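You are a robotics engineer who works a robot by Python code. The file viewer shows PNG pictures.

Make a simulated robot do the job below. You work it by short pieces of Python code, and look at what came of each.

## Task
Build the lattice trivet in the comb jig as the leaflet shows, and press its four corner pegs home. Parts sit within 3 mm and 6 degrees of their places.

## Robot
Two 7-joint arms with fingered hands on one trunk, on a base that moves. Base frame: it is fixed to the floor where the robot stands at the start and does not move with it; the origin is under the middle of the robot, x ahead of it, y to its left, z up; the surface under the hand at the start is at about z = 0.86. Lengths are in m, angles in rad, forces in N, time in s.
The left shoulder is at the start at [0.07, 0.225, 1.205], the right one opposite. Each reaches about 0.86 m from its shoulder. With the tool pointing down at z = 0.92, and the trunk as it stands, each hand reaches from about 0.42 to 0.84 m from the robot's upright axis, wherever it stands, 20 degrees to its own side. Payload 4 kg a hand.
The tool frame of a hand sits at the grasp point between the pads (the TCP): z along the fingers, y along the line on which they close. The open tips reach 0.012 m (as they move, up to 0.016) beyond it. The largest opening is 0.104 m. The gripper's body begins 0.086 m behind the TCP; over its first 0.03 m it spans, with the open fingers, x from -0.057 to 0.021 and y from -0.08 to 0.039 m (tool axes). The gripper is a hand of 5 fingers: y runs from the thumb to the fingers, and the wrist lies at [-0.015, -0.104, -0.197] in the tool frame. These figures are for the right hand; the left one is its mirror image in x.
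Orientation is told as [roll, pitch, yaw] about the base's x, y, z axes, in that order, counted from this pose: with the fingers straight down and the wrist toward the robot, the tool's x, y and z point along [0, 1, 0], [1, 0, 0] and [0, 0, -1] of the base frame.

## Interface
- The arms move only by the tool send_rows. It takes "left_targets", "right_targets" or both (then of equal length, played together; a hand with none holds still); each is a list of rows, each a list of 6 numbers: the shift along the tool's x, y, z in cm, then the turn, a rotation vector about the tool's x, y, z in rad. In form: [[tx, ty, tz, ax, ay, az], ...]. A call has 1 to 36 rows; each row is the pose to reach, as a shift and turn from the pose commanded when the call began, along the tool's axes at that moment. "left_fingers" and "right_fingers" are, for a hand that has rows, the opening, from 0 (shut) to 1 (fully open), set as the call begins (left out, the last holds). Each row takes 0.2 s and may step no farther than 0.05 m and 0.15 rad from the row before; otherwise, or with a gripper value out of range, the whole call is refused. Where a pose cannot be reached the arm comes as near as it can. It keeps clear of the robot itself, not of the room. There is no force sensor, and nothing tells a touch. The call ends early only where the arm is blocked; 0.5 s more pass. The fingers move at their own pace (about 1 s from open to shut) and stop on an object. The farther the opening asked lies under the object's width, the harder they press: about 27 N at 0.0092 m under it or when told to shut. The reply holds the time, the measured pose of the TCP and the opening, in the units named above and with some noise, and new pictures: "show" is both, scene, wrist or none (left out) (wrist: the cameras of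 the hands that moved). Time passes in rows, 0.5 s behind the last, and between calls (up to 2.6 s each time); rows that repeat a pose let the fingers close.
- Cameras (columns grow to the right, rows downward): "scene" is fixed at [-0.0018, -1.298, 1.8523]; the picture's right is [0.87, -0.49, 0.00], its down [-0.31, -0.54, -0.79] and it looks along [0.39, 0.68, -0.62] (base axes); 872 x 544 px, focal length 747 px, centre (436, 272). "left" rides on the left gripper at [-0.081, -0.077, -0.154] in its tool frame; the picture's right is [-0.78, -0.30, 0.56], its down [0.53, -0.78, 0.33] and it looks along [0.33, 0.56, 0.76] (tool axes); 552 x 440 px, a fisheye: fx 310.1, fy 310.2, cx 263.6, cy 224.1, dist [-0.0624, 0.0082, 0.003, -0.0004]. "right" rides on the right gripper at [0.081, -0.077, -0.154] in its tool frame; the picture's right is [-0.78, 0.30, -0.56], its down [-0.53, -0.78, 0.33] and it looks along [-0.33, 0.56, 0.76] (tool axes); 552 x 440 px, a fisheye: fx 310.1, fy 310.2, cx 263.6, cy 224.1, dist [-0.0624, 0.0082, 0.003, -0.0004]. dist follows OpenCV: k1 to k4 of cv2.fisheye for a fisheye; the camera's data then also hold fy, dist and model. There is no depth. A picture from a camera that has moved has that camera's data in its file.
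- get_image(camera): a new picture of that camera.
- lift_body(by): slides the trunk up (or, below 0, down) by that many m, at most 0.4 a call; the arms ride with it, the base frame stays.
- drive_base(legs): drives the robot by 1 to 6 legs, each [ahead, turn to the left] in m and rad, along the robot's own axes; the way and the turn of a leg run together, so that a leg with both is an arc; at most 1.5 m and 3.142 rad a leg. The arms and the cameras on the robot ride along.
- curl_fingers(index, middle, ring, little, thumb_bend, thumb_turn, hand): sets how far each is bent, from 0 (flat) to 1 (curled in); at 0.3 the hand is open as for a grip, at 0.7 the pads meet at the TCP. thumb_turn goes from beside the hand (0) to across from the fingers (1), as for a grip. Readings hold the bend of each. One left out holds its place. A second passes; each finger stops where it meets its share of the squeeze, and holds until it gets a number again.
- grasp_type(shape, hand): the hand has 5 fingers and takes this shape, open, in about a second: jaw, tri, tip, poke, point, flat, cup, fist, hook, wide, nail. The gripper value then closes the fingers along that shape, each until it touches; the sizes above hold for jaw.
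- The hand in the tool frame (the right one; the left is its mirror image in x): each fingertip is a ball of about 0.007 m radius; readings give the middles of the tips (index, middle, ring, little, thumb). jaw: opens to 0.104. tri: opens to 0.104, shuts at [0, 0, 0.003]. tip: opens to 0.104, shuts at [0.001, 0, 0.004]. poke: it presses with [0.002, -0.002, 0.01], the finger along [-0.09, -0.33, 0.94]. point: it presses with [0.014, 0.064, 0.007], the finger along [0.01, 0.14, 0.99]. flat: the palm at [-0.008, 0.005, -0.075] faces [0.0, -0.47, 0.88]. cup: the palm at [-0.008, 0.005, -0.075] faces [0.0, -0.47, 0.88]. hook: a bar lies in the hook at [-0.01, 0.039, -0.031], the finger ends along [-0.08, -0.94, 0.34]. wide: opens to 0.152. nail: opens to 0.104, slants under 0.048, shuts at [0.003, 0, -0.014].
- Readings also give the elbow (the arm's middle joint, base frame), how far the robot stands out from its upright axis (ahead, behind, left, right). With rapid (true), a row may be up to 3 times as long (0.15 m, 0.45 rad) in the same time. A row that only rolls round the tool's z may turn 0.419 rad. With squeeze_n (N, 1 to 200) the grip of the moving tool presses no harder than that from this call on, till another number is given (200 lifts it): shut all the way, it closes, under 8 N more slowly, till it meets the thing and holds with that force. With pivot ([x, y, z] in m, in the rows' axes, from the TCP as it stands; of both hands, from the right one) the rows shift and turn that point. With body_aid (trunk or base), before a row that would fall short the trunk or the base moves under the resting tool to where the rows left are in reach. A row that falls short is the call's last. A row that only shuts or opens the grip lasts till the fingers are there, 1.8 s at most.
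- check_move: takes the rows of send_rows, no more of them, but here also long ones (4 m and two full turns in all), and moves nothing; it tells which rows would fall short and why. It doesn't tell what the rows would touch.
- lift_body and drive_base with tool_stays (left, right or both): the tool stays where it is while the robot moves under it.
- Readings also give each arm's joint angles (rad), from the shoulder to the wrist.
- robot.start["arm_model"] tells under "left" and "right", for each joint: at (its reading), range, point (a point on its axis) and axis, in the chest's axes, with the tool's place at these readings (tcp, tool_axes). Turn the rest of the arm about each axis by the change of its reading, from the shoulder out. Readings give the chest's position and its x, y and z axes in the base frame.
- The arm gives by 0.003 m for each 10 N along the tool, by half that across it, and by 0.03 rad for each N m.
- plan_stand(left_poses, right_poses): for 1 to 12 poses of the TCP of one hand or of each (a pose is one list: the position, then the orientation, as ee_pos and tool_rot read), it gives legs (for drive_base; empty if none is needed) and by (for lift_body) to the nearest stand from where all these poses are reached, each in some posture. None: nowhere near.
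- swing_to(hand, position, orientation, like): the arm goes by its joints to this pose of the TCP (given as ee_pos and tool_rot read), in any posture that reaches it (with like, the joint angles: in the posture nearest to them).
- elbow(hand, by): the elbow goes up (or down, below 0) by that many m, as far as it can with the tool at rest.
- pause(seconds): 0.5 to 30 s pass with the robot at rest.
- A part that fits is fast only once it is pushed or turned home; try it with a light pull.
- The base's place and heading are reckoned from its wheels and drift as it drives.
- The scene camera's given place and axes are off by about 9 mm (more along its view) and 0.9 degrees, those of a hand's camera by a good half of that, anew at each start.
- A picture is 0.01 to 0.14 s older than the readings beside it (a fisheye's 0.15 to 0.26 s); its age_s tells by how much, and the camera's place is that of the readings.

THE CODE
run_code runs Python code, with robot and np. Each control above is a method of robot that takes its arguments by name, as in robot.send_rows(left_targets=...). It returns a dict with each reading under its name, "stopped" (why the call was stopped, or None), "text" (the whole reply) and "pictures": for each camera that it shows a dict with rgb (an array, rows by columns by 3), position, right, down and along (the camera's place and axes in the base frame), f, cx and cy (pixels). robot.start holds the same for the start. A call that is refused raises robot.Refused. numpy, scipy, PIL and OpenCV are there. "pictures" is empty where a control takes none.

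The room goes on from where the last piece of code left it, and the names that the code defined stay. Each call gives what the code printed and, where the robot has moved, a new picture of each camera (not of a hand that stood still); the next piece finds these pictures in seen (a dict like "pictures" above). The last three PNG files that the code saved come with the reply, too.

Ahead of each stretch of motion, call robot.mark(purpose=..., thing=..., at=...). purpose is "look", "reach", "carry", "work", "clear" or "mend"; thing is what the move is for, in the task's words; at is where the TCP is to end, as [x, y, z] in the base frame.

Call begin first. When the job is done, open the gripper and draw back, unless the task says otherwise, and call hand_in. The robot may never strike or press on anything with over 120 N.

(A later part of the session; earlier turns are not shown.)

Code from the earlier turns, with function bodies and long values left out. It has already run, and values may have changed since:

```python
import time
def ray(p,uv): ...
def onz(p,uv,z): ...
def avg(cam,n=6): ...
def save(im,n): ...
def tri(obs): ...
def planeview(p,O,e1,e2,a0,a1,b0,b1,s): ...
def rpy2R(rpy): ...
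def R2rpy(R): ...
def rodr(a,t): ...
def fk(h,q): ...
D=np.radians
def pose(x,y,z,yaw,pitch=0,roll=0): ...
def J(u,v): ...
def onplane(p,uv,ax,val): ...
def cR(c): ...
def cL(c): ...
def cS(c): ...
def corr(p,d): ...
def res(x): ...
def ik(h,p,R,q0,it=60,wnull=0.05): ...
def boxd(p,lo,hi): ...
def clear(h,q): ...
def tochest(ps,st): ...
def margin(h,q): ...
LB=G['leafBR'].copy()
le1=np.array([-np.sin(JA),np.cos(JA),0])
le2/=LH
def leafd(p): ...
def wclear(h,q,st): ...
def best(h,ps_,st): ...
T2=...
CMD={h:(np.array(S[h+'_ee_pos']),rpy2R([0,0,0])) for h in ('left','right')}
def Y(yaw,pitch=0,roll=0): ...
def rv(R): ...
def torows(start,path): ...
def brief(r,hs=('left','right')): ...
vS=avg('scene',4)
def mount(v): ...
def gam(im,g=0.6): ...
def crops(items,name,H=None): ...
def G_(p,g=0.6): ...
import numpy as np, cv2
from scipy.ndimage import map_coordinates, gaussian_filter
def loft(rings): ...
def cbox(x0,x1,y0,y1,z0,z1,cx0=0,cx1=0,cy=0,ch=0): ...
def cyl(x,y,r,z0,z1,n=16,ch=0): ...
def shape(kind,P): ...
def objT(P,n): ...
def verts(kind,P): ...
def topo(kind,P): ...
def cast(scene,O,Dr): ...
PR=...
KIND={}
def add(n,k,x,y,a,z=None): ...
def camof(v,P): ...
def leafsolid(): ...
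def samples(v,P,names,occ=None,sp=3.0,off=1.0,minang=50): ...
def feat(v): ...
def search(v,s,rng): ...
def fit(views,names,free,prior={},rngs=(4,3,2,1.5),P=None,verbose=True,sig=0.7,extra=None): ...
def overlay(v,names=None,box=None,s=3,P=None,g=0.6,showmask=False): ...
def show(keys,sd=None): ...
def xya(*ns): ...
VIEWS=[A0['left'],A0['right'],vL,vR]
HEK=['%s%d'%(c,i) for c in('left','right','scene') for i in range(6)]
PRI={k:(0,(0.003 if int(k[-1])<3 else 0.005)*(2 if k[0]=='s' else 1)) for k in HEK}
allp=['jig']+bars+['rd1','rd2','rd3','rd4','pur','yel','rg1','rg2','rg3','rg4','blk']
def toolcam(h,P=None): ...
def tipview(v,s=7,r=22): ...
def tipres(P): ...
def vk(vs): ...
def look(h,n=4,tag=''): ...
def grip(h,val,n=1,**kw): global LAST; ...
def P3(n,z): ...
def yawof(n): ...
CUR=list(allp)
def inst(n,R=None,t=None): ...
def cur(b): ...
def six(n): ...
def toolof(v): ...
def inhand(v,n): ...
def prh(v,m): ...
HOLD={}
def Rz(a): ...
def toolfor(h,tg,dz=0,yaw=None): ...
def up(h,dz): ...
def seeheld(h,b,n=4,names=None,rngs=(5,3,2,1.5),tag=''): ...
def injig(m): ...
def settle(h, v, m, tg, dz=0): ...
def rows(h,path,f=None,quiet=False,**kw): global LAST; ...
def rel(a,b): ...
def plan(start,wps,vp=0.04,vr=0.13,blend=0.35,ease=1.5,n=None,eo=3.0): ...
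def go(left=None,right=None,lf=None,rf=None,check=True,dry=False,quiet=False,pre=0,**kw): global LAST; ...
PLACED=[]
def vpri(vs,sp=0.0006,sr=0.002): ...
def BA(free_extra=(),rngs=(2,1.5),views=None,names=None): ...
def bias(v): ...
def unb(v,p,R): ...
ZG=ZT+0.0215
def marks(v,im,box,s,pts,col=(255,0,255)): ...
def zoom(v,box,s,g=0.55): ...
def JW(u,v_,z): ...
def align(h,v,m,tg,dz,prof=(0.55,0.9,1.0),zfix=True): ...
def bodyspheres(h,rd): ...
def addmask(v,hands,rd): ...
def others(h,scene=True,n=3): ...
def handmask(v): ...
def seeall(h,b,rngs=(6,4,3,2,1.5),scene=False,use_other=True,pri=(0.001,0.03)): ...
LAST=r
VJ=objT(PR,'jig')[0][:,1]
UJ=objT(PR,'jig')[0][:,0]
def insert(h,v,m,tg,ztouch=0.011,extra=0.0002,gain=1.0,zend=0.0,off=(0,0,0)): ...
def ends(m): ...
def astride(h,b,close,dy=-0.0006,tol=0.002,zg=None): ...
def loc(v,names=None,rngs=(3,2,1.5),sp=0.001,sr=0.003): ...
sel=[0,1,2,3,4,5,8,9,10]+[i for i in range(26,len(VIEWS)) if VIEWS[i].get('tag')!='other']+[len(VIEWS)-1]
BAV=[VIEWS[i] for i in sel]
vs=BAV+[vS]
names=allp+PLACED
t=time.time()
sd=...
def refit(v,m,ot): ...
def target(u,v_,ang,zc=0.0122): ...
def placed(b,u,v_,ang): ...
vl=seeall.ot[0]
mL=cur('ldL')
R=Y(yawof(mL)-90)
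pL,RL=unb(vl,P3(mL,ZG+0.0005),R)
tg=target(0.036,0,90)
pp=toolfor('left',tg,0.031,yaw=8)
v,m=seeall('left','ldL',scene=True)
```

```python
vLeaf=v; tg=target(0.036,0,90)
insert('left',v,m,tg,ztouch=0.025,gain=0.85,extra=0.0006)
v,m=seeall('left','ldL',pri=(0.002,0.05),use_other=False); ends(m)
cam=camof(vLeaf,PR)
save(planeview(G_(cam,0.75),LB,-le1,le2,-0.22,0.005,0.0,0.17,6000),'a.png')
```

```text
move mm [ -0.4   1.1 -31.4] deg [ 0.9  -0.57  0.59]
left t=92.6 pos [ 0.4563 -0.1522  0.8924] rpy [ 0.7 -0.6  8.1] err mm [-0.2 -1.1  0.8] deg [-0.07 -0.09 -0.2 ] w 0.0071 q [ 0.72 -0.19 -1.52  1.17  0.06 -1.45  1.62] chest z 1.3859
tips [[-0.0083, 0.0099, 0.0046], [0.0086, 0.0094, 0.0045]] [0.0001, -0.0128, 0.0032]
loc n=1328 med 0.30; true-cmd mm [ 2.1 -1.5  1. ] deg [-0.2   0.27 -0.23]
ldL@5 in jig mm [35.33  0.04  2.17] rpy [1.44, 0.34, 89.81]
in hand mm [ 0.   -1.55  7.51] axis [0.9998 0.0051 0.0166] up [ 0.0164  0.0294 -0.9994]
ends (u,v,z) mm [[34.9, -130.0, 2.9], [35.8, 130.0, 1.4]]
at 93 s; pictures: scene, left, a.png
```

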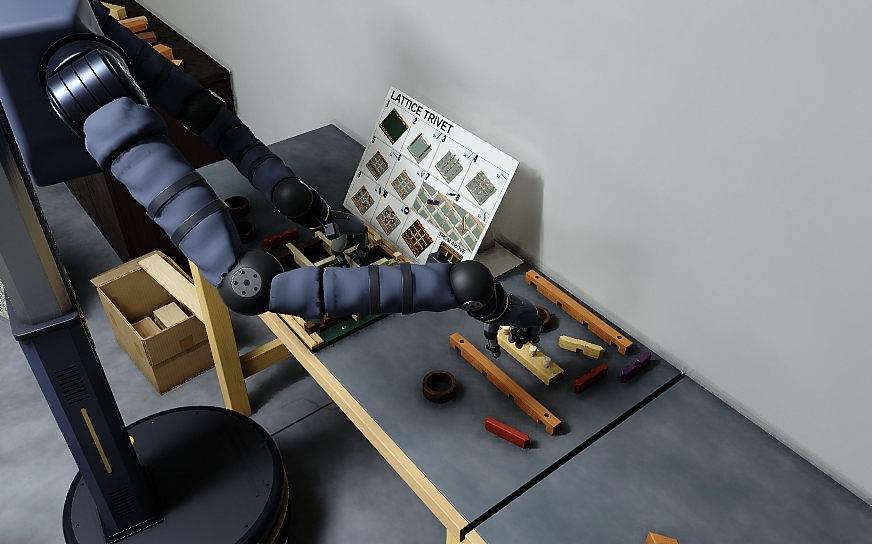

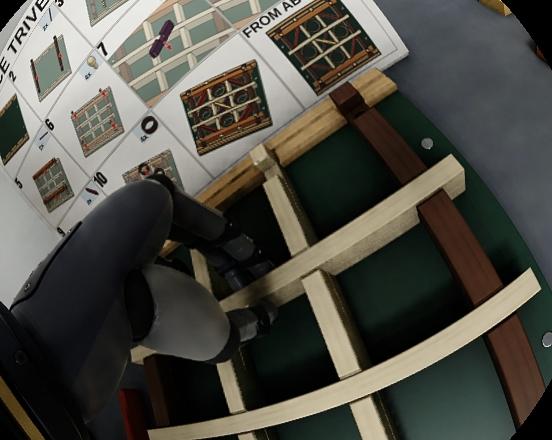

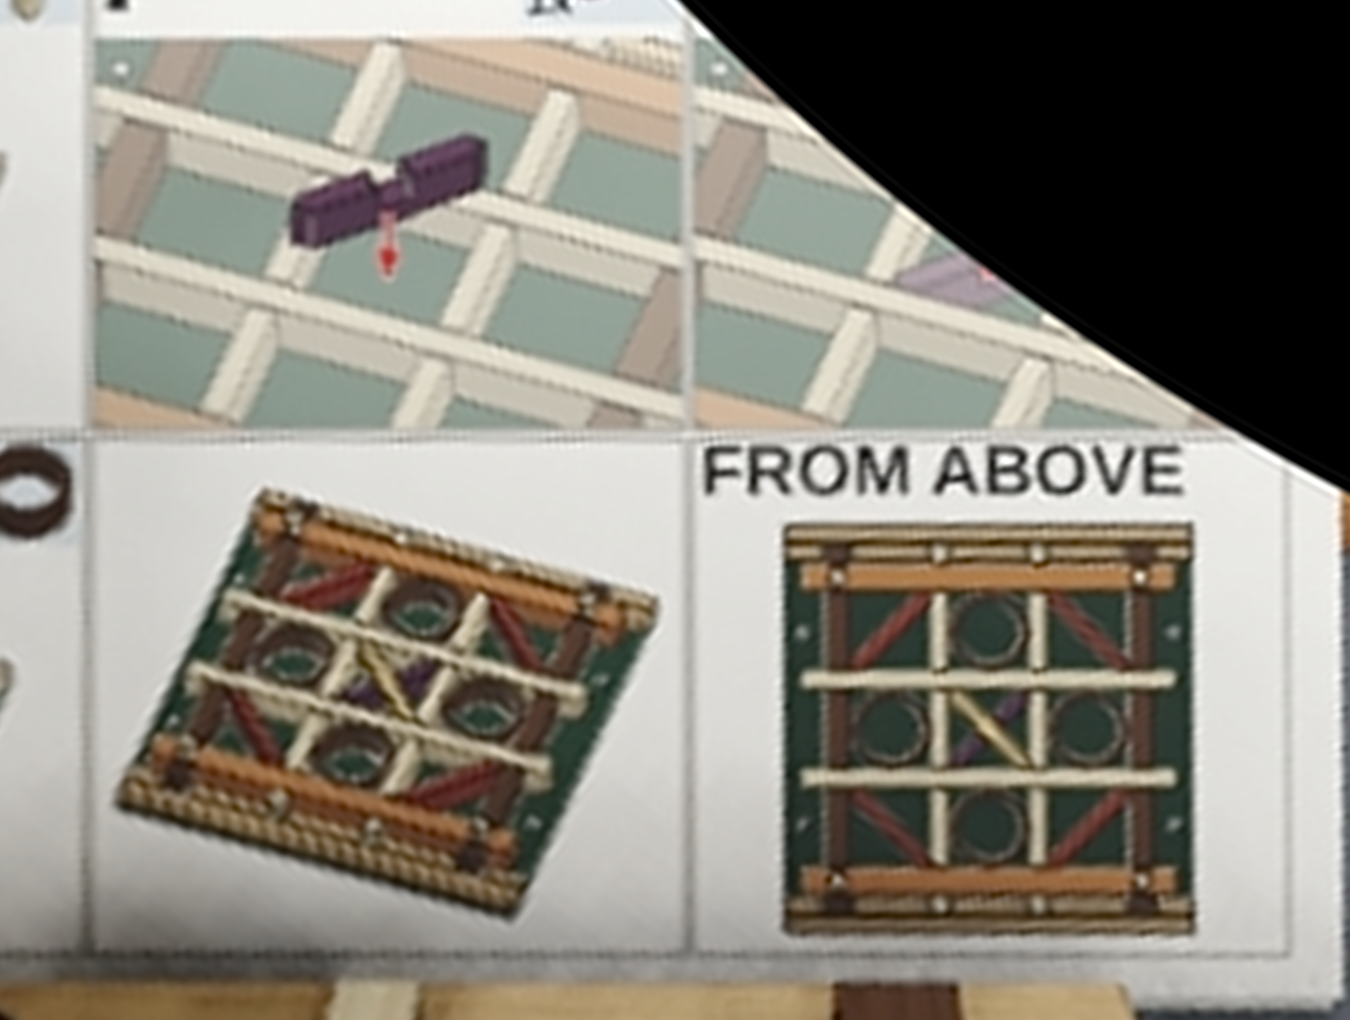

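```python
placed('ldL',0.036,0,90)
vr_=seeall.ot[0] if seeall.ot else [w for w in VIEWS if w['h']=='right'][-1]
vOver=vr_; fit([vr_],['o1'],xya('o1'),rngs=(2,1.5)); R=Y(yawof('o1')-90); pR,RR=unb(vr_,P3('o1',ZG+0.0008),R)
robot.mark(purpose='reach',thing='near orange bar',at=list(pR))
go(left=[up('left',0.06)+(0.02,),([0.40,0.07,1.0],Y(-85))],right=[(pR+[0,0,0.025],RR),(pR,RR,0.012)],lf=0.22,pre=1,vp=0.04)
v=astride('right','o1',0.105,dy=-0.0005)
tg=target(-0.111,0,90); pp=toolfor('right',tg,0.030,yaw=8)
robot.mark(purpose='carry',thing='near orange bar',at=list(toolfor('right',tg,0,yaw=8)[0]))
go(right=[up('right',0.068)+(0.025,),(pp[0]+[0,0,0.028],pp[1]),pp+(0.014,)],vp=0.038,blend=0.35)
v,m=seeall('right','o1'); ends(m)
save(overlay(seeall.ot[0],s=2.7),'a.png')
```

```text
n 230 med|e| 0.18
left t=97.7 pos [0.3995 0.0693 0.9996] rpy [  0.1   0.  -85. ] err mm [-0.5 -0.7 -0.4] deg [ 0.01 -0.06  0.03] w 0.0241 q [ 1.35  0.78 -1.93  1.97  1.41 -0.54 -0.33] chest z 1.3855
right t=97.7 pos [ 0.5543 -0.565   0.8821] rpy [0.  0.1 8.1] err mm [-0.3 -0.9  1. ] deg [0.04 0.14 0.21] w 0.0301 q [ 0.46  0.68  0.04  0.71  1.1  -0.88 -0.91] chest z 1.3855
  tips [[-0.0087, 0.0191, 0.004], [0.0091, 0.019, 0.0042]] [0.0007, -0.0206, 0.002]
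  tips [[0.0091, 0.0219, 0.0042], [-0.0091, 0.0226, 0.0031]] [-0.0001, -0.0233, 0.0034]
loc n=870 med 0.17; true-cmd mm [ 1.1 -1.7  0.1] deg [ 0.06 -0.04  0.13]
in hand mm [-0.77 -0.06  9.4 ] axis [ 1.      0.0018 -0.    ] up [-0.      0.0012 -1.    ]
right t=99.0 pos [ 0.5542 -0.5649  0.8819] rpy [0.  0.1 8.1] err mm [-0.4 -0.8  0.8] deg [0.04 0.14 0.21] w 0.0157 q [ 0.47  0.68  0.04  0.7   1.1  -0.88 -0.91] chest z 1.3855
tips [[0.0076, 0.014, 0.0045], [-0.0094, 0.0142, 0.003]] [-0.0003, -0.0141, 0.0017] bend [0.65, 0.66, 0.98, 0.99, 0.64, 1.0]
right t=103.3 pos [ 0.3134 -0.1734  0.9236] rpy [-0.1  0.   8.1] err mm [ 1.2 -1.2  0.9] deg [-0.06  0.06  0.03] w 0.0151 q [-0.56  0.23 -0.21  2.29 -0.04 -1.06  0.19] chest z 1.3836
  tips [[0.0093, 0.013, 0.0039], [-0.0093, 0.0129, 0.0043]] [0.0002, -0.0151, 0.0016]
loc n=1861 med 0.31; true-cmd mm [ 1.2 -1.3  0.4] deg [-0.12  0.11 -0.1 ]
o1@2 in jig mm [-110.58   -1.21   31.85] rpy [1.45, -0.8, 90.23]
loc n=1685 med 0.27; true-cmd mm [ 0.1 -0.7 -0.7] deg [-0.09 -0.14  0.13]
n 370 med|e| 0.18
o1@2 in jig mm [-110.5    -1.05   31.56] rpy [1.72, -0.59, 90.15]
in hand mm [-0.46 -0.62  8.67] axis [ 0.9999 -0.0025 -0.012 ] up [-0.0119  0.0292 -0.9995]
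ends (u,v,z) mm [[-110.2, -131.0, 30.2], [-110.8, 128.9, 32.9]]
at 103 s; pictures: scene, right, left, a.png
```

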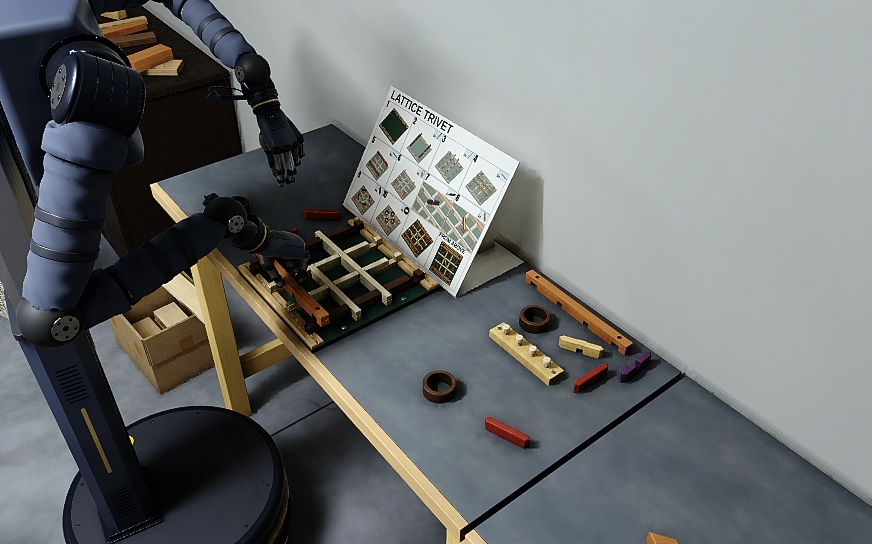

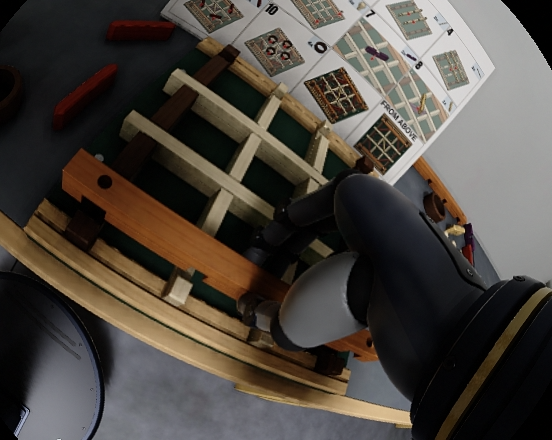

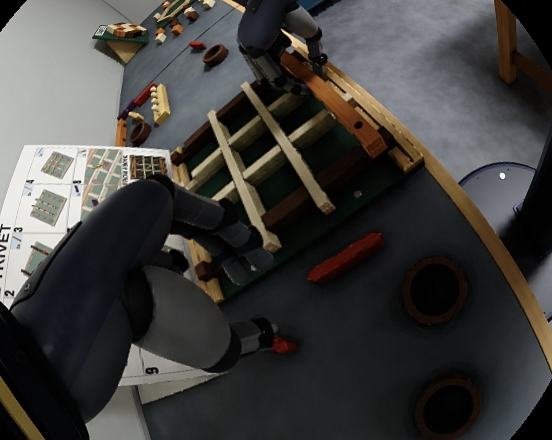

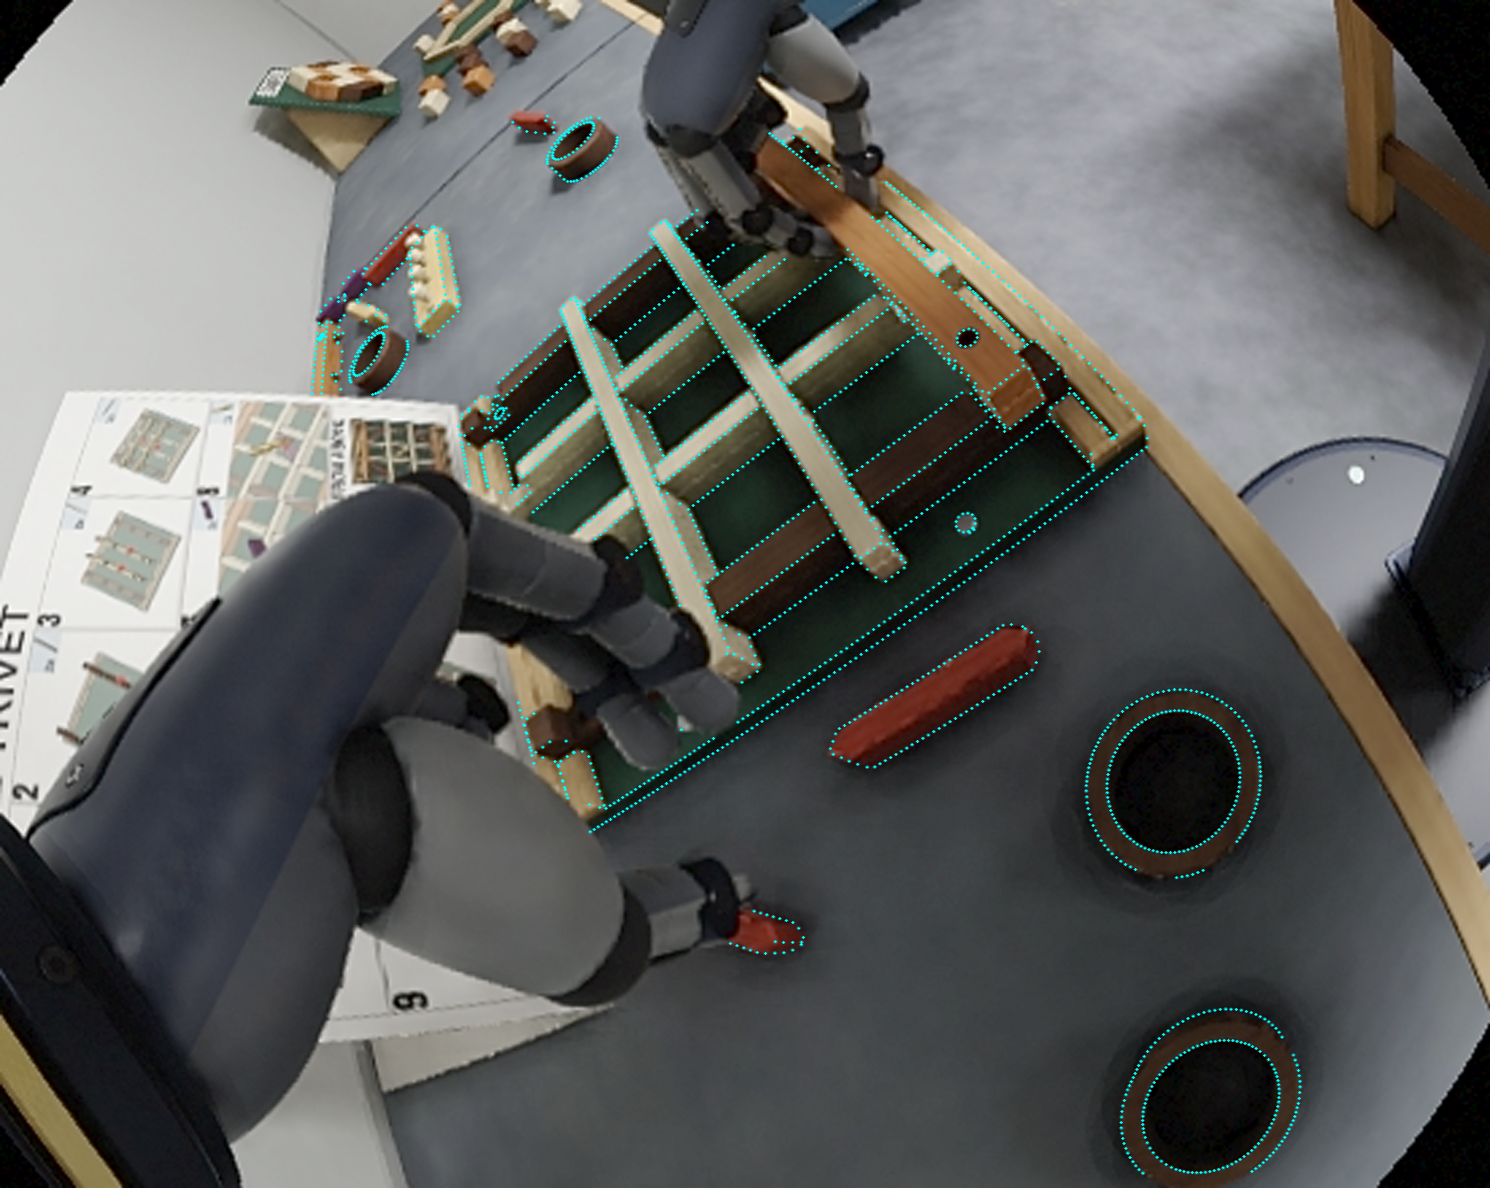

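```python
insert('right',v,m,tg,ztouch=0.025,zend=0.001)
v,m=seeall('right','o1',pri=(0.002,0.05)); ends(m)
wl=seeall.ot[0]; cam=camof(wl,PR)
print('leg foot',onz(cam,np.array([1378,228])/2.7,0),onz(cam,np.array([1350,212])/2.7,0),'blue',onz(cam,np.array([835,40])/2.7,0),onz(cam,np.array([890,3])/2.7,0))
crops([(VIEWS[2],(440,0,552,170),5,0.6),(vLeaf if 0 else VIEWS[16],(260,0,552,130),3,0.6)],'a.png')
```

```text
move mm [ -1.3   1.1 -30.6] deg [-0.34 -1.79 -0.16]
right t=106.0 pos [ 0.3123 -0.1704  0.8997] rpy [-0.3 -2.3  8.2] err mm [1.4 0.8 7.7] deg [ 0.38 -0.51  0.3 ] w 0.0163 q [-0.59  0.23 -0.22  2.21 -0.08 -0.92  0.22] chest z 1.3847
tips [[0.008, 0.0129, 0.0029], [-0.0094, 0.0116, 0.0022]] [-0.0002, -0.0148, 0.0031]
loc n=1906 med 0.34; true-cmd mm [ 1.4 -0.3  7.7] deg [ 0.2  -0.51  0.07]
o1@3 in jig mm [-1.1106e+02 -6.0000e-02  1.3540e+01] rpy [-2.06, -0.44, 88.71]
loc n=1650 med 0.26; true-cmd mm [-0.7 -0.1 -0.6] deg [-0.11 -0.21  0.13]
n 345 med|e| 0.19
o1@3 in jig mm [-110.9     0.19   13.09] rpy [-1.71, -0.09, 88.53]
in hand mm [-1.29 -1.12  3.78] axis [ 0.9996  0.0259 -0.0085] up [-0.0088  0.0108 -0.9999]
ends (u,v,z) mm [[-114.2, -129.8, 12.9], [-107.6, 130.1, 13.3]]
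leg foot [-0.58646894 -0.64837123  0.        ] [-0.56460159 -0.70866578  0.        ] blue [ 0.0050583  -2.17823715  0.        ] [-0.21767351 -2.22111829  0.        ]
at 106 s; pictures: scene, right, a.png
```

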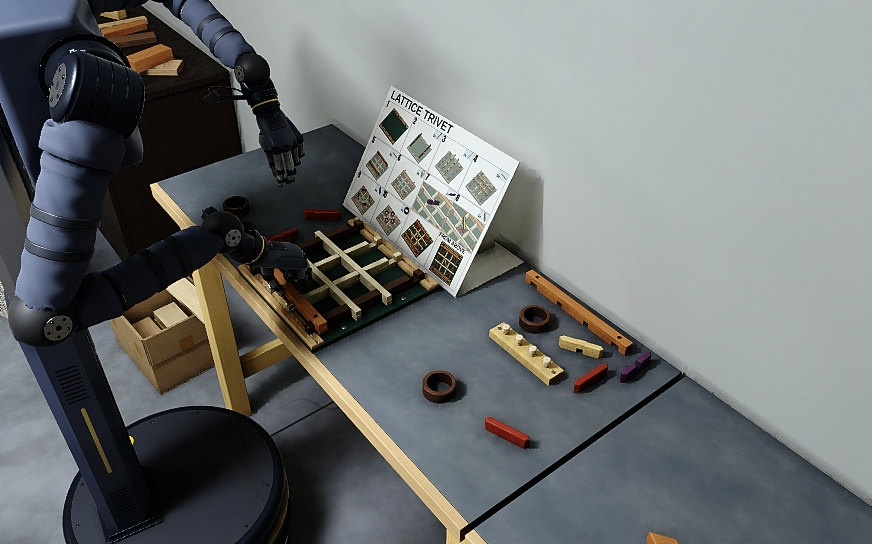

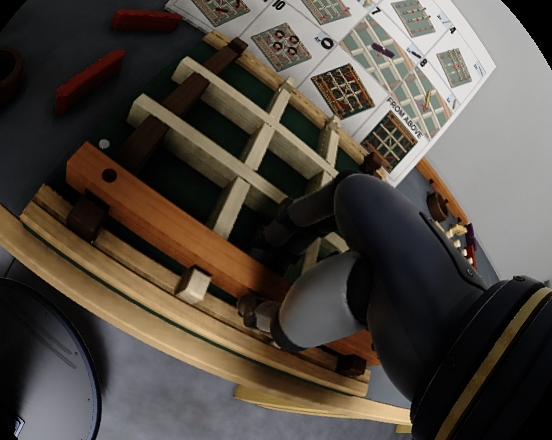

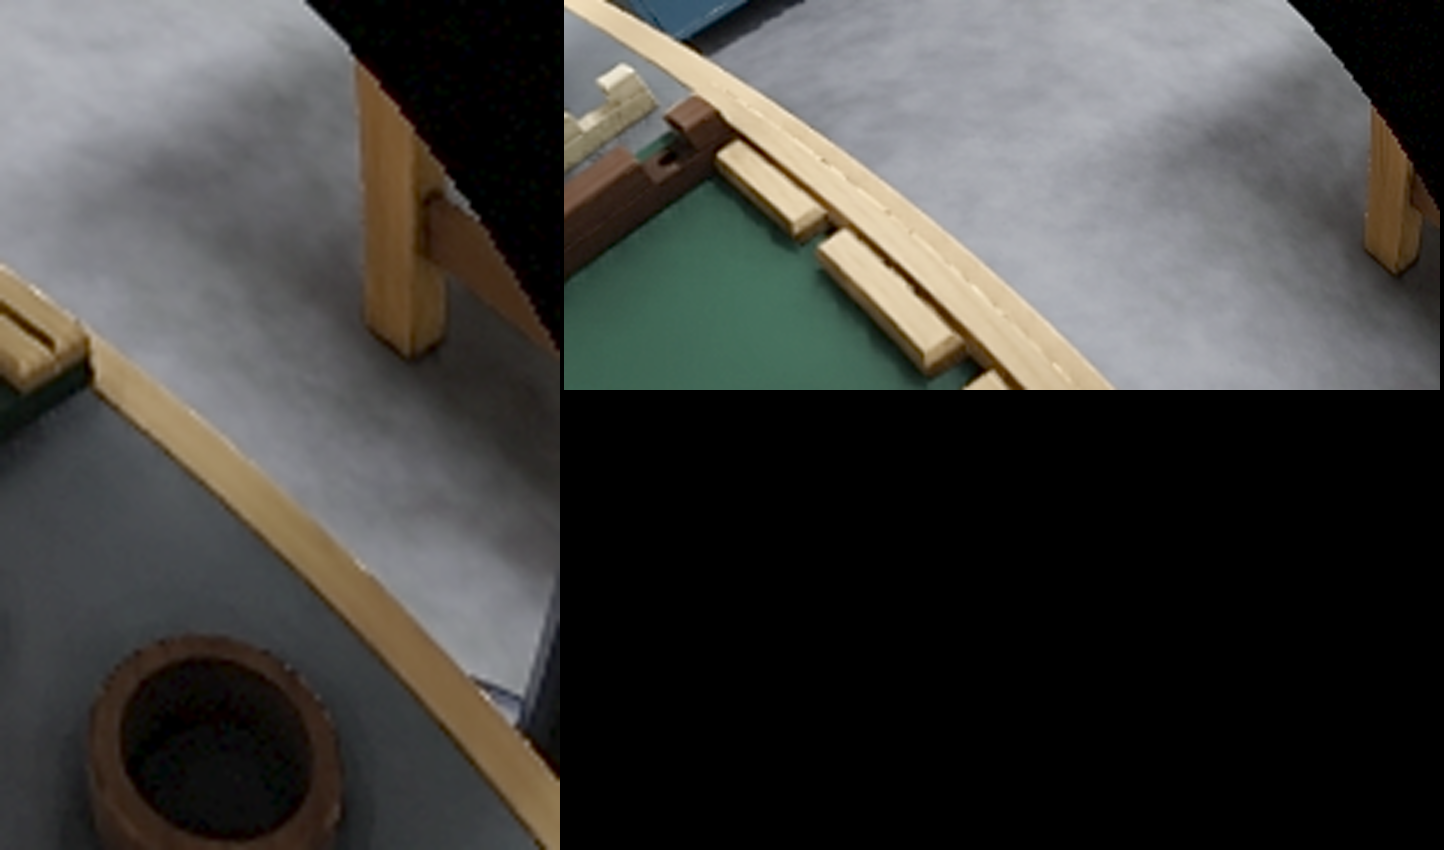

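```python
HOLD['right']=inhand(v,m); c,R=CMD['right']; R2=Rz(D(0.8))@R
robot.mark(purpose='mend',thing='near orange bar',at=list(c+[0,0,0.012]))
rows('right',[(c+[0,0,0.006],R),(c+[0,0,0.011],R),(c+[0,0,0.012],R2),(c+[0,0,0.0118],R2)])
v,m=seeall('right','o1',pri=(0.002,0.05)); ends(m)
```

```text
right t=107.3 pos [ 0.3124 -0.1715  0.9039] rpy [-0.5 -1.8  8.6] err mm [ 1.5 -0.3  0.1] deg [ 0.13 -0.02 -0.11] w 0.0149 q [-0.58  0.24 -0.22  2.23 -0.07 -0.95  0.21] chest z 1.3841
tips [[0.0079, 0.0125, 0.0035], [-0.0083, 0.0125, 0.003]] [-0.0002, -0.0148, 0.0031]
loc n=1883 med 0.33; true-cmd mm [ 1.5 -1.   0.1] deg [ 0.13  0.   -0.21]
o1@4 in jig mm [-111.31   -0.52   17.7 ] rpy [-1.27, -0.74, 90.02]
loc n=1661 med 0.26; true-cmd mm [ 0.4 -0.6 -0.6] deg [-0.09 -0.16  0.14]
n 358 med|e| 0.23
o1@4 in jig mm [-110.99   -0.15   16.78] rpy [-0.69, -0.37, 89.8]
in hand mm [-1.01 -0.96  4.32] axis [ 0.9998  0.013  -0.014 ] up [-0.0143  0.0194 -0.9997]
ends (u,v,z) mm [[-111.4, -130.1, 15.9], [-110.5, 129.8, 17.6]]
at 107 s; pictures: scene, right
```

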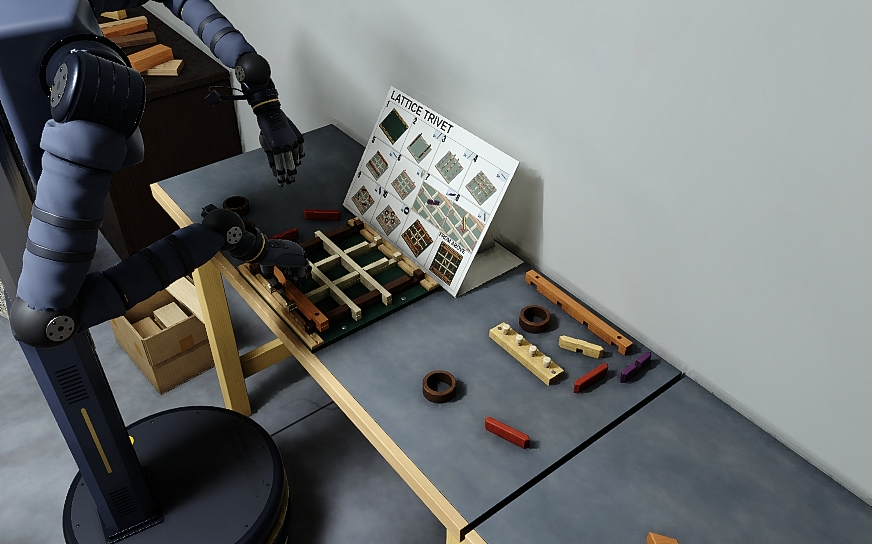

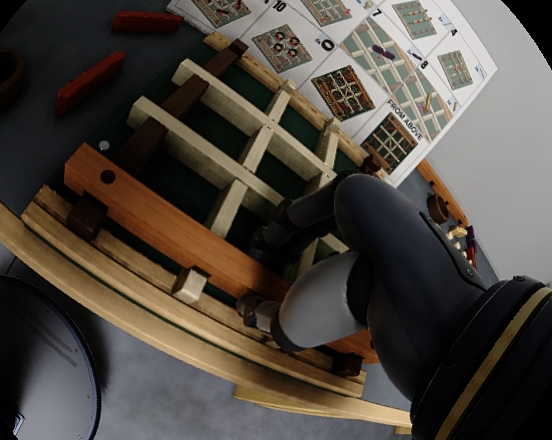

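```python
robot.mark(purpose='carry',thing='near orange bar',at=list(CMD['right'][0]-[0,0,0.012]))
insert('right',v,m,tg,ztouch=0.014,zend=0.0052,gain=0.6)
v,m=seeall('right','o1',pri=(0.002,0.05)); ends(m)
```

```text
move mm [  0.1   0.3 -11.4] deg [-0.27  0.38  0.12]
right t=109.1 pos [ 0.3122 -0.1715  0.894 ] rpy [-0.7 -1.4  8.6] err mm [ 1.1 -0.6  1.5] deg [ 0.06 -0.05 -0.23] w 0.0161 q [-0.58  0.23 -0.23  2.2  -0.08 -0.92  0.21] chest z 1.3842
tips [[0.0089, 0.0135, 0.0034], [-0.0083, 0.0125, 0.003]] [-0.0001, -0.0148, 0.002]
loc n=1888 med 0.34; true-cmd mm [ 1.3 -1.   0.5] deg [-0.08 -0.1  -0.34]
o1@5 in jig mm [-111.3    -0.34    6.76] rpy [-1.1, -0.69, 90.14]
loc n=1643 med 0.26; true-cmd mm [ 0.3 -0.5 -0.8] deg [-0.09 -0.17  0.14]
n 313 med|e| 0.17
o1@5 in jig mm [-1.1114e+02 -5.0000e-02  6.3200e+00] rpy [-0.88, -0.25, 89.9]
in hand mm [-1.11 -1.16  3.84] axis [ 0.9997  0.0113 -0.0197] up [-0.0198  0.0101 -0.9998]
ends (u,v,z) mm [[-111.4, -130.0, 5.7], [-110.9, 129.9, 6.9]]
at 109 s; pictures: scene, right
```

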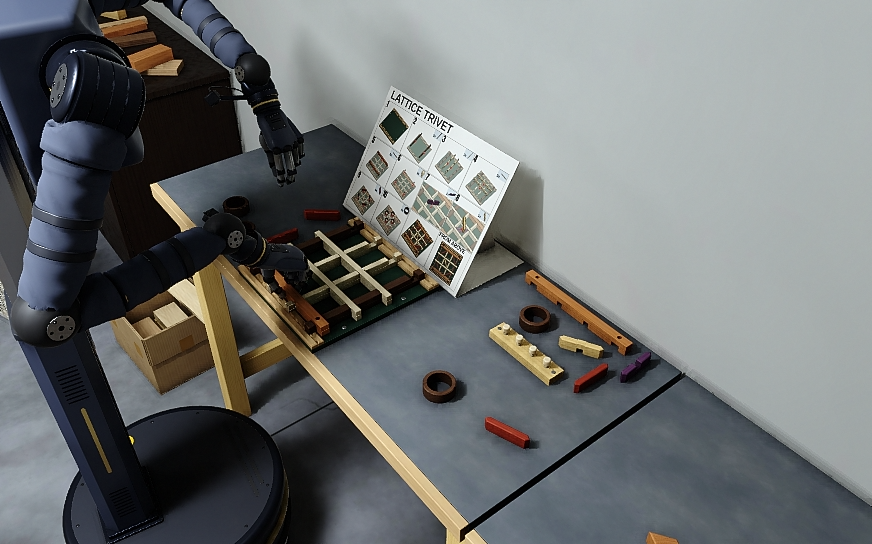

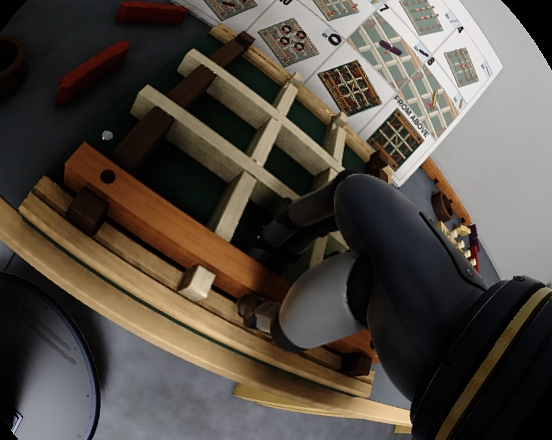

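```python
robot.mark(purpose='clear',thing='near orange bar',at=[0.36,-0.27,0.99])
go(right=[up('right',0.05)+(0.02,),([0.37,-0.27,0.99],Y(5))],rf=0.27,pre=1,vp=0.035)
placed('o1',-0.111,0,90)
vl=look('left',4,'check'); addmask(vl,['right'],vl['rd']); loc(vl); vr_=look('right',4,'check'); addmask(vr_,['left'],vl['rd']); loc(vr_)
for b in('o1','ldL','ldR'):
    n=cur(b); Q=dict(PR); fit([vl,vr_],[n],six(n),rngs=(4,2,1.5),verbose=False); injig(n); ends(n); PR.update(Q)
cs=camof(vS,PR)
def toJ(p): R,t=objT(PR,'jig'); return np.round(R.T@(np.array(p)-[t[0],t[1],0]),3)
for nm,uv,z in [('tbl FL corner',(152,185),0.86),('tbl FR corner',(461,530),0.86),('tbl BL',(331,124),0.86),('tbl BR',(682,373),0.86),('leg foot',(250,416),0),('leg top R',(453,535),0.82)]:
    p=onz(cs,np.array(uv,float),z); print(nm,np.round(p,3),toJ(p))
print(toJ([0.19,-0.37,0]))
s=avg('scene',4); crops([(s,(420,480,500,544),8,0.7),(s,(180,240,300,430),4,0.6)],'a.png')
```

```text
right t=112.4 pos [ 0.3712 -0.2704  0.9903] rpy [ 0.2 -0.1  4.8] err mm [ 1.2 -0.4  0.3] deg [ 0.23 -0.04 -0.19] w 0.0294 q [-0.38  0.44  0.06  2.34  0.34 -1.27  0.19] chest z 1.3841
  tips [[0.0081, 0.0211, 0.0045], [-0.0081, 0.0197, 0.0029]] [0.0006, -0.0224, 0.0029]
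loc n=1863 med 0.27; true-cmd mm [ 0.2 -0.6 -0.8] deg [-0.06 -0.2   0.13]
loc n=2165 med 0.29; true-cmd mm [ 1.1 -1.1  0.6] deg [-0.03 -0.07  0.16]
o1@6 in jig mm [-110.87   -0.29    0.8 ] rpy [0.25, -0.1, 89.99]
ends (u,v,z) mm [[-110.9, -130.3, 0.6], [-110.8, 129.7, 1.0]]
ldL@6 in jig mm [ 3.553e+01 -1.000e-02  1.950e+00] rpy [-1.26, 0.06, 90.0]
ends (u,v,z) mm [[35.5, -130.0, 2.1], [35.5, 130.0, 1.8]]
ldR@4 in jig mm [-36.31  -0.23   1.68] rpy [-0.74, -0.03, 89.99]
ends (u,v,z) mm [[-36.3, -130.2, 1.6], [-36.3, 129.8, 1.8]]
tbl FL corner [0.18  0.406 0.86 ] [-0.162  0.592  0.86 ]
tbl FR corner [ 0.343 -0.776  0.86 ] [-0.164 -0.602  0.86 ]
tbl BL [0.691 0.481 0.86 ] [0.355 0.595 0.86 ]
tbl BR [ 0.859 -0.706  0.86 ] [ 0.357 -0.603  0.86 ]
leg foot [ 0.276  0.346 -0.   ] [-0.075  0.519 -0.   ]
leg top R [ 0.342 -0.757  0.82 ] [-0.162 -0.582  0.82 ]
[-0.259 -0.178  0.   ]
at 112 s; pictures: scene, right, a.png
```

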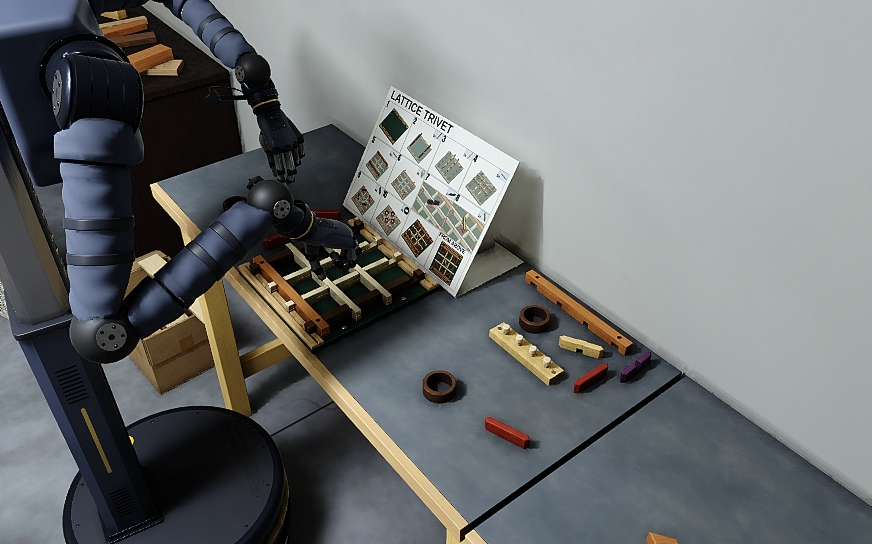

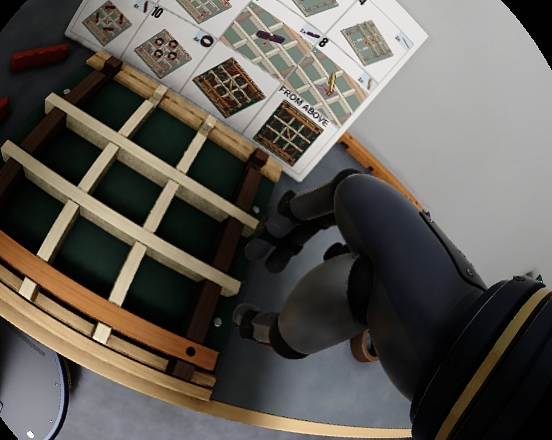

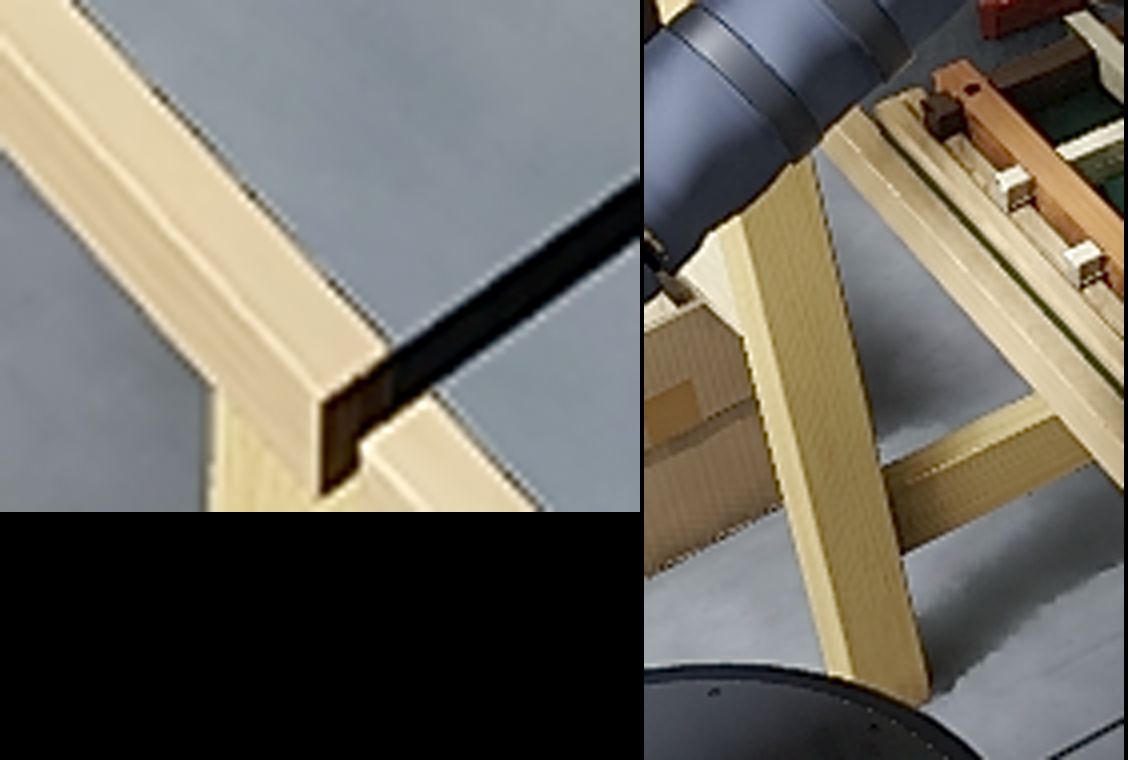

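```python
Rj,tj=objT(PR,'jig'); O0=np.array([tj[0],tj[1],0.86])
def wallview(w,u,s=1500,v0=-0.75,v1=-0.1,z0=0.0,z1=0.3):
    cam=camof(w,PR); im=planeview(cam,O0+UJ*u,-VJ,np.array([0,0,1.]),-v1,-v0,z0,z1,s).astype(float).mean(2)
    return im
ws=[VIEWS[1],VIEWS[3],vOver,vS,VIEWS[0]]
ims=[]
for w in ws:
    im=wallview(w,0.37,z0=-0.02,z1=0.16); hp=im-gaussian_filter(im,25); ims.append(np.clip(128+gaussian_filter(hp,1.5)*14,0,255))
save(np.concatenate(ims,0).astype(np.uint8),'a.png')
```

```text
at 112 s; pictures: a.png
```

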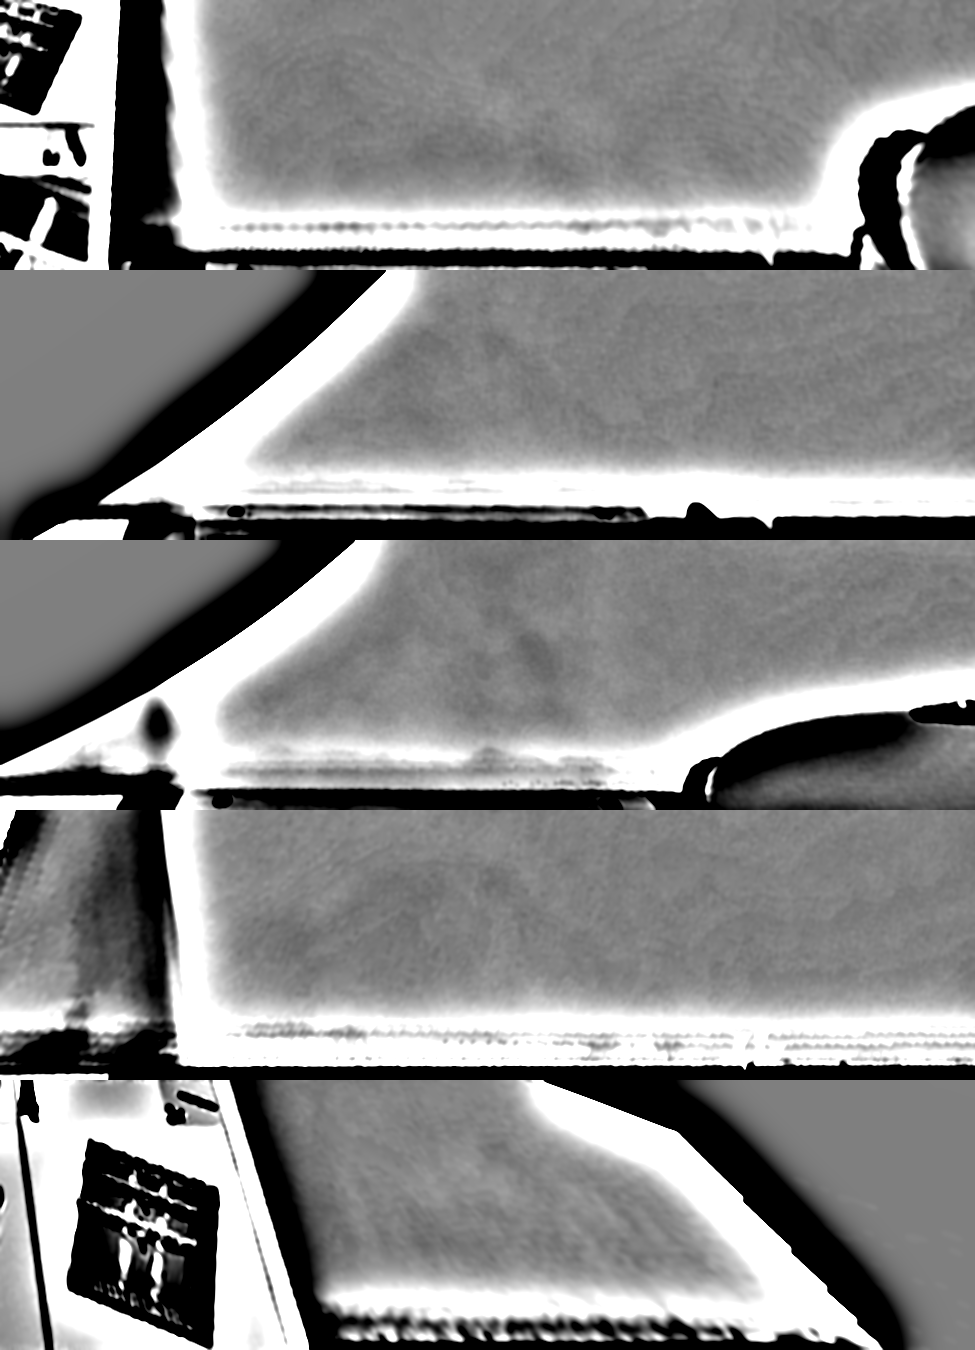

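```python
WALL=O0@UJ+0.367; U=UJ
ST2=(0.195,-0.385,0.5)
a=np.arctan2(ST2[1],ST2[0]); dist=np.hypot(*ST2[:2]); legs=[[0,a],[dist,0],[0,ST2[2]-a]]; print(legs)
sp=bodyspheres('left',LAST)+bodyspheres('right',LAST); C=np.array([c for c,r in sp]); Rr_=np.array([r for c,r in sp])
path=[(0,0,t) for t in np.linspace(0,a,15)]+[(ST2[0]*t,ST2[1]*t,a) for t in np.linspace(0,1,15)]+[(ST2[0],ST2[1],t) for t in np.linspace(a,ST2[2],20)]
cl=[]
for x,y,h in path:
    c=C@Rz(h).T+[x,y,0]; cl.append(((leafd(c)-Rr_).min(),(WALL-c@U-Rr_).min(),(c[:,2]-Rr_).min()))
print(np.min(cl,0),LAST['left_elbow'],LAST['right_elbow'])
JC=tj[:2]; JA=PR['jig.a']
for lf in (0.15,0.18,0.21):
    st=ST2+(lf,); print(lf,' '.join('%s %.1f'%(n,max(best(h,p_,st)[0] for p_ in pp_)) for n,h,pp_ in T2))
```

```text
[[0, np.float64(-1.101967417009852)], [np.float64(0.4315669125408017), 0], [0, np.float64(1.601967417009852)]]
[0.05151196 0.01098583 0.97685354] [0.3153, 0.4437, 1.3243] [-0.0222, -0.3683, 1.0981]
0.15 o2pick 2.7 oFar 1.2 peg4 1.6 pegNL 1.3 pegFL 1.7 pegNR 1.1 purp 0.1 yel 2.7 redF 2.7 redN 1.8 ringN 0.8 c53 2.5 c143 3.0 NR53 0.9 FL53 1.9 Lred 2.7 Lred2 2.7 Lring 2.7 LNL 0.8 LFR 2.1
0.18 o2pick 2.7 oFar 1.5 peg4 2.1 pegNL 1.4 pegFL 1.7 pegNR 1.5 purp 0.1 yel 2.7 redF 2.7 redN 2.2 ringN 1.3 c53 2.5 c143 3.0 NR53 1.7 FL53 1.9 Lred 2.7 Lred2 2.7 Lring 2.7 LNL 1.2 LFR 2.5
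0.21 o2pick 2.7 oFar 1.5 peg4 2.4 pegNL 1.4 pegFL 1.6 pegNR 2.0 purp 0.1 yel 2.7 redF 2.7 redN 2.6 ringN 1.8 c53 2.5 c143 3.0 NR53 1.9 FL53 1.8 Lred 2.7 Lred2 2.7 Lring 2.6 LNL 1.7 LFR 2.9
at 112 s; pictures: none, as the robot has not moved
```

```python
h0=-1.5; A_=np.array([[np.sin(ST2[2])-np.sin(h0),np.cos(h0)],[np.cos(h0)-np.cos(ST2[2]),np.sin(h0)]]); r_,L1=np.linalg.solve(A_,ST2[:2])
legs=[[0.0,h0],[float(L1),0.0],[float(r_*(ST2[2]-h0)),ST2[2]-h0]]; print(legs)
x=y=h=0; cl=[]
for d,t in legs:
    for i in range(40):
        h+=t/80; x+=d/40*np.cos(h); y+=d/40*np.sin(h); h+=t/80
        c=C@Rz(h).T+[x,y,0]; cl.append(((leafd(c)-Rr_).min(),(WALL-c@U-Rr_).min()))
print(x,y,h,np.min(cl,0))
if np.min(cl)>0.04:
    before=dict(LAST)
    robot.mark(purpose='reach',thing='far orange bar and the far parts',at=[0.65,-0.445,0.99])
    r=robot.drive_base(legs=legs); LAST=r; print(r['text'])
```

```text
[[0.0, -1.5], [0.29042154835055295, 0.0], [0.23624343949188556, 2.0]]
0.19501817386603887 -0.3850099284282684 0.49999999999999684 [0.08649131 0.12412541]
time: 123.0
left_ee_pos: [0.5069, -0.1408, 0.9997]
left_tool_rot: [0.001, 0.0, -1.008]
left_gripper_width: 0.0241
left_shape: tri
left_bend: [0.6, 0.61, 0.95, 0.97, 0.6, 1.0]
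left_fingertips: [[-0.0087, 0.0191, 0.004], [0.0091, 0.019, 0.0042], [0.0243, -0.0067, -0.055], [0.0358, -0.0083, -0.0628], [0.0007, -0.0206, 0.002]]
left_joint angles: [1.351, 0.777, -1.93, 1.969, 1.415, -0.545, -0.332]
left_elbow: [0.2564, 0.149, 1.3234]
right_ee_pos: [0.6367, -0.4574, 0.9893]
right_tool_rot: [0.003, -0.001, 0.557]
right_gripper_width: 0.0294
right_shape: tri
right_bend: [0.6, 0.6, 0.95, 0.96, 0.59, 1.0]
right_fingertips: [[0.0081, 0.0211, 0.0045], [-0.0081, 0.0197, 0.0029], [-0.025, -0.007, -0.055], [-0.0361, -0.008, -0.0613], [0.0006, -0.0224, 0.0029]]
right_joint angles: [-0.379, 0.442, 0.061, 2.335, 0.344, -1.274, 0.188]
right_elbow: [0.3336, -0.7235, 1.102]
trunk travel left (down, up): [-0.88, 0.06]
robot x, y, heading: [0.1793, -0.3849, 0.471]
stands out: [0.464, 0.27, 0.515, 0.437]
chest position: [0.1831, -0.3859, 1.3853]
chest axes: [[0.8901, 0.4558, 0.0002], [-0.4558, 0.8901, 0.0002], [-0.0001, -0.0003, 1.0]]
cut short: leg 3
at 123 s; pictures: scene, right, left
```

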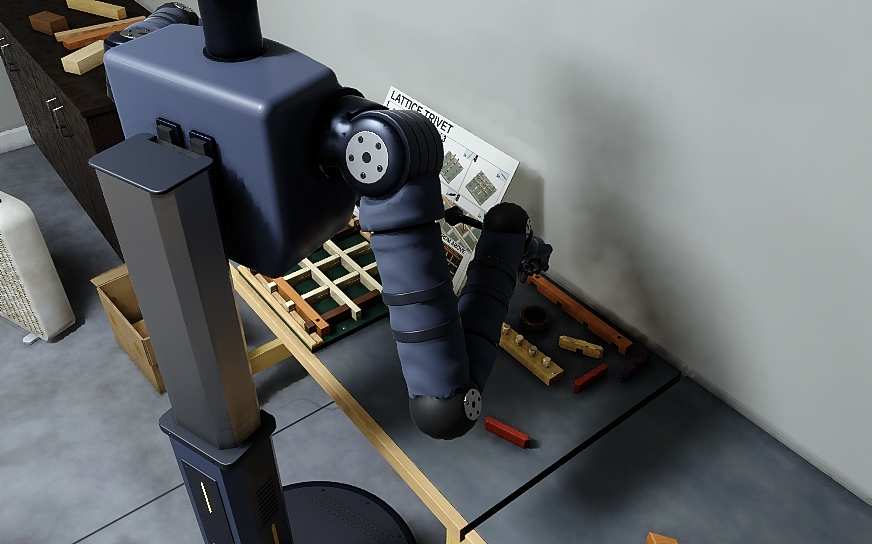

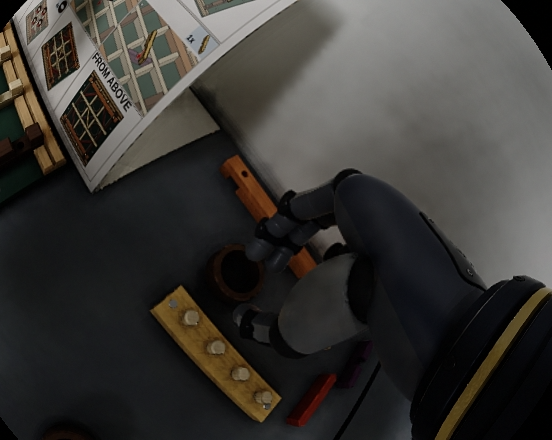

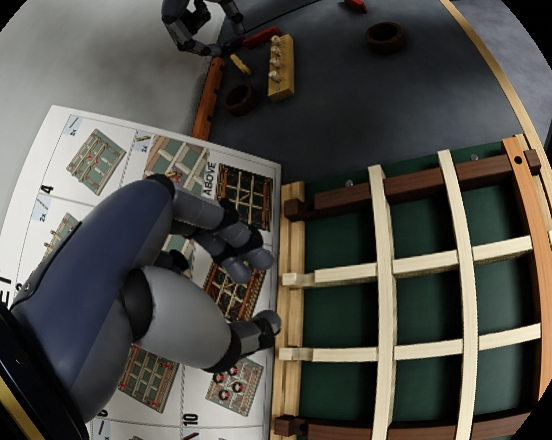

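```python
print(r['stopped'],r.get('cut short'))
WF=dict(R=np.eye(3),t=np.zeros(3))
def conv_cam(p):
    q=dict(p); q['position']=WF['R']@p['position']+WF['t']
    for k in('right','down','along'): q[k]=WF['R']@p[k]
    return q
def conv_rd(r):
    r=dict(r)
    if r.get('conv'): return r
    for h in('left','right'):
        if h+'_ee_pos' not in r: return r
        r[h+'_ee_pos']=np.round(WF['R']@r[h+'_ee_pos']+WF['t'],4).tolist(); r[h+'_elbow']=(WF['R']@r[h+'_elbow']+WF['t']).tolist()
        r[h+'_tool_rot']=R2rpy(WF['R']@rpy2R(r[h+'_tool_rot'])).tolist()
    r['chest position']=np.round(WF['R']@r['chest position']+WF['t'],4).tolist(); r['chest axes']=(np.array(r['chest axes'])@WF['R'].T).tolist(); r['conv']=True
    return r
rawL=avg('left',4); rawR=avg('right',4); raw=r
def mk(rawv,h):
    q=conv_cam(rawv); q['h']=h; q['rd']=conv_rd({k:a for k,a in raw.items() if k not in('pictures','text')}); q['id']=len(VIEWS); q['tag']='after drive'; q['objs']=list(CUR)
    q['cmd']=(np.array(q['rd'][h+'_ee_pos']),rpy2R(q['rd'][h+'_tool_rot'])); return q
q=mk(rawL,'left'); save(overlay(q,s=2.2),'a.png')
```

```text
None leg 3
at 123 s; pictures: a.png
```

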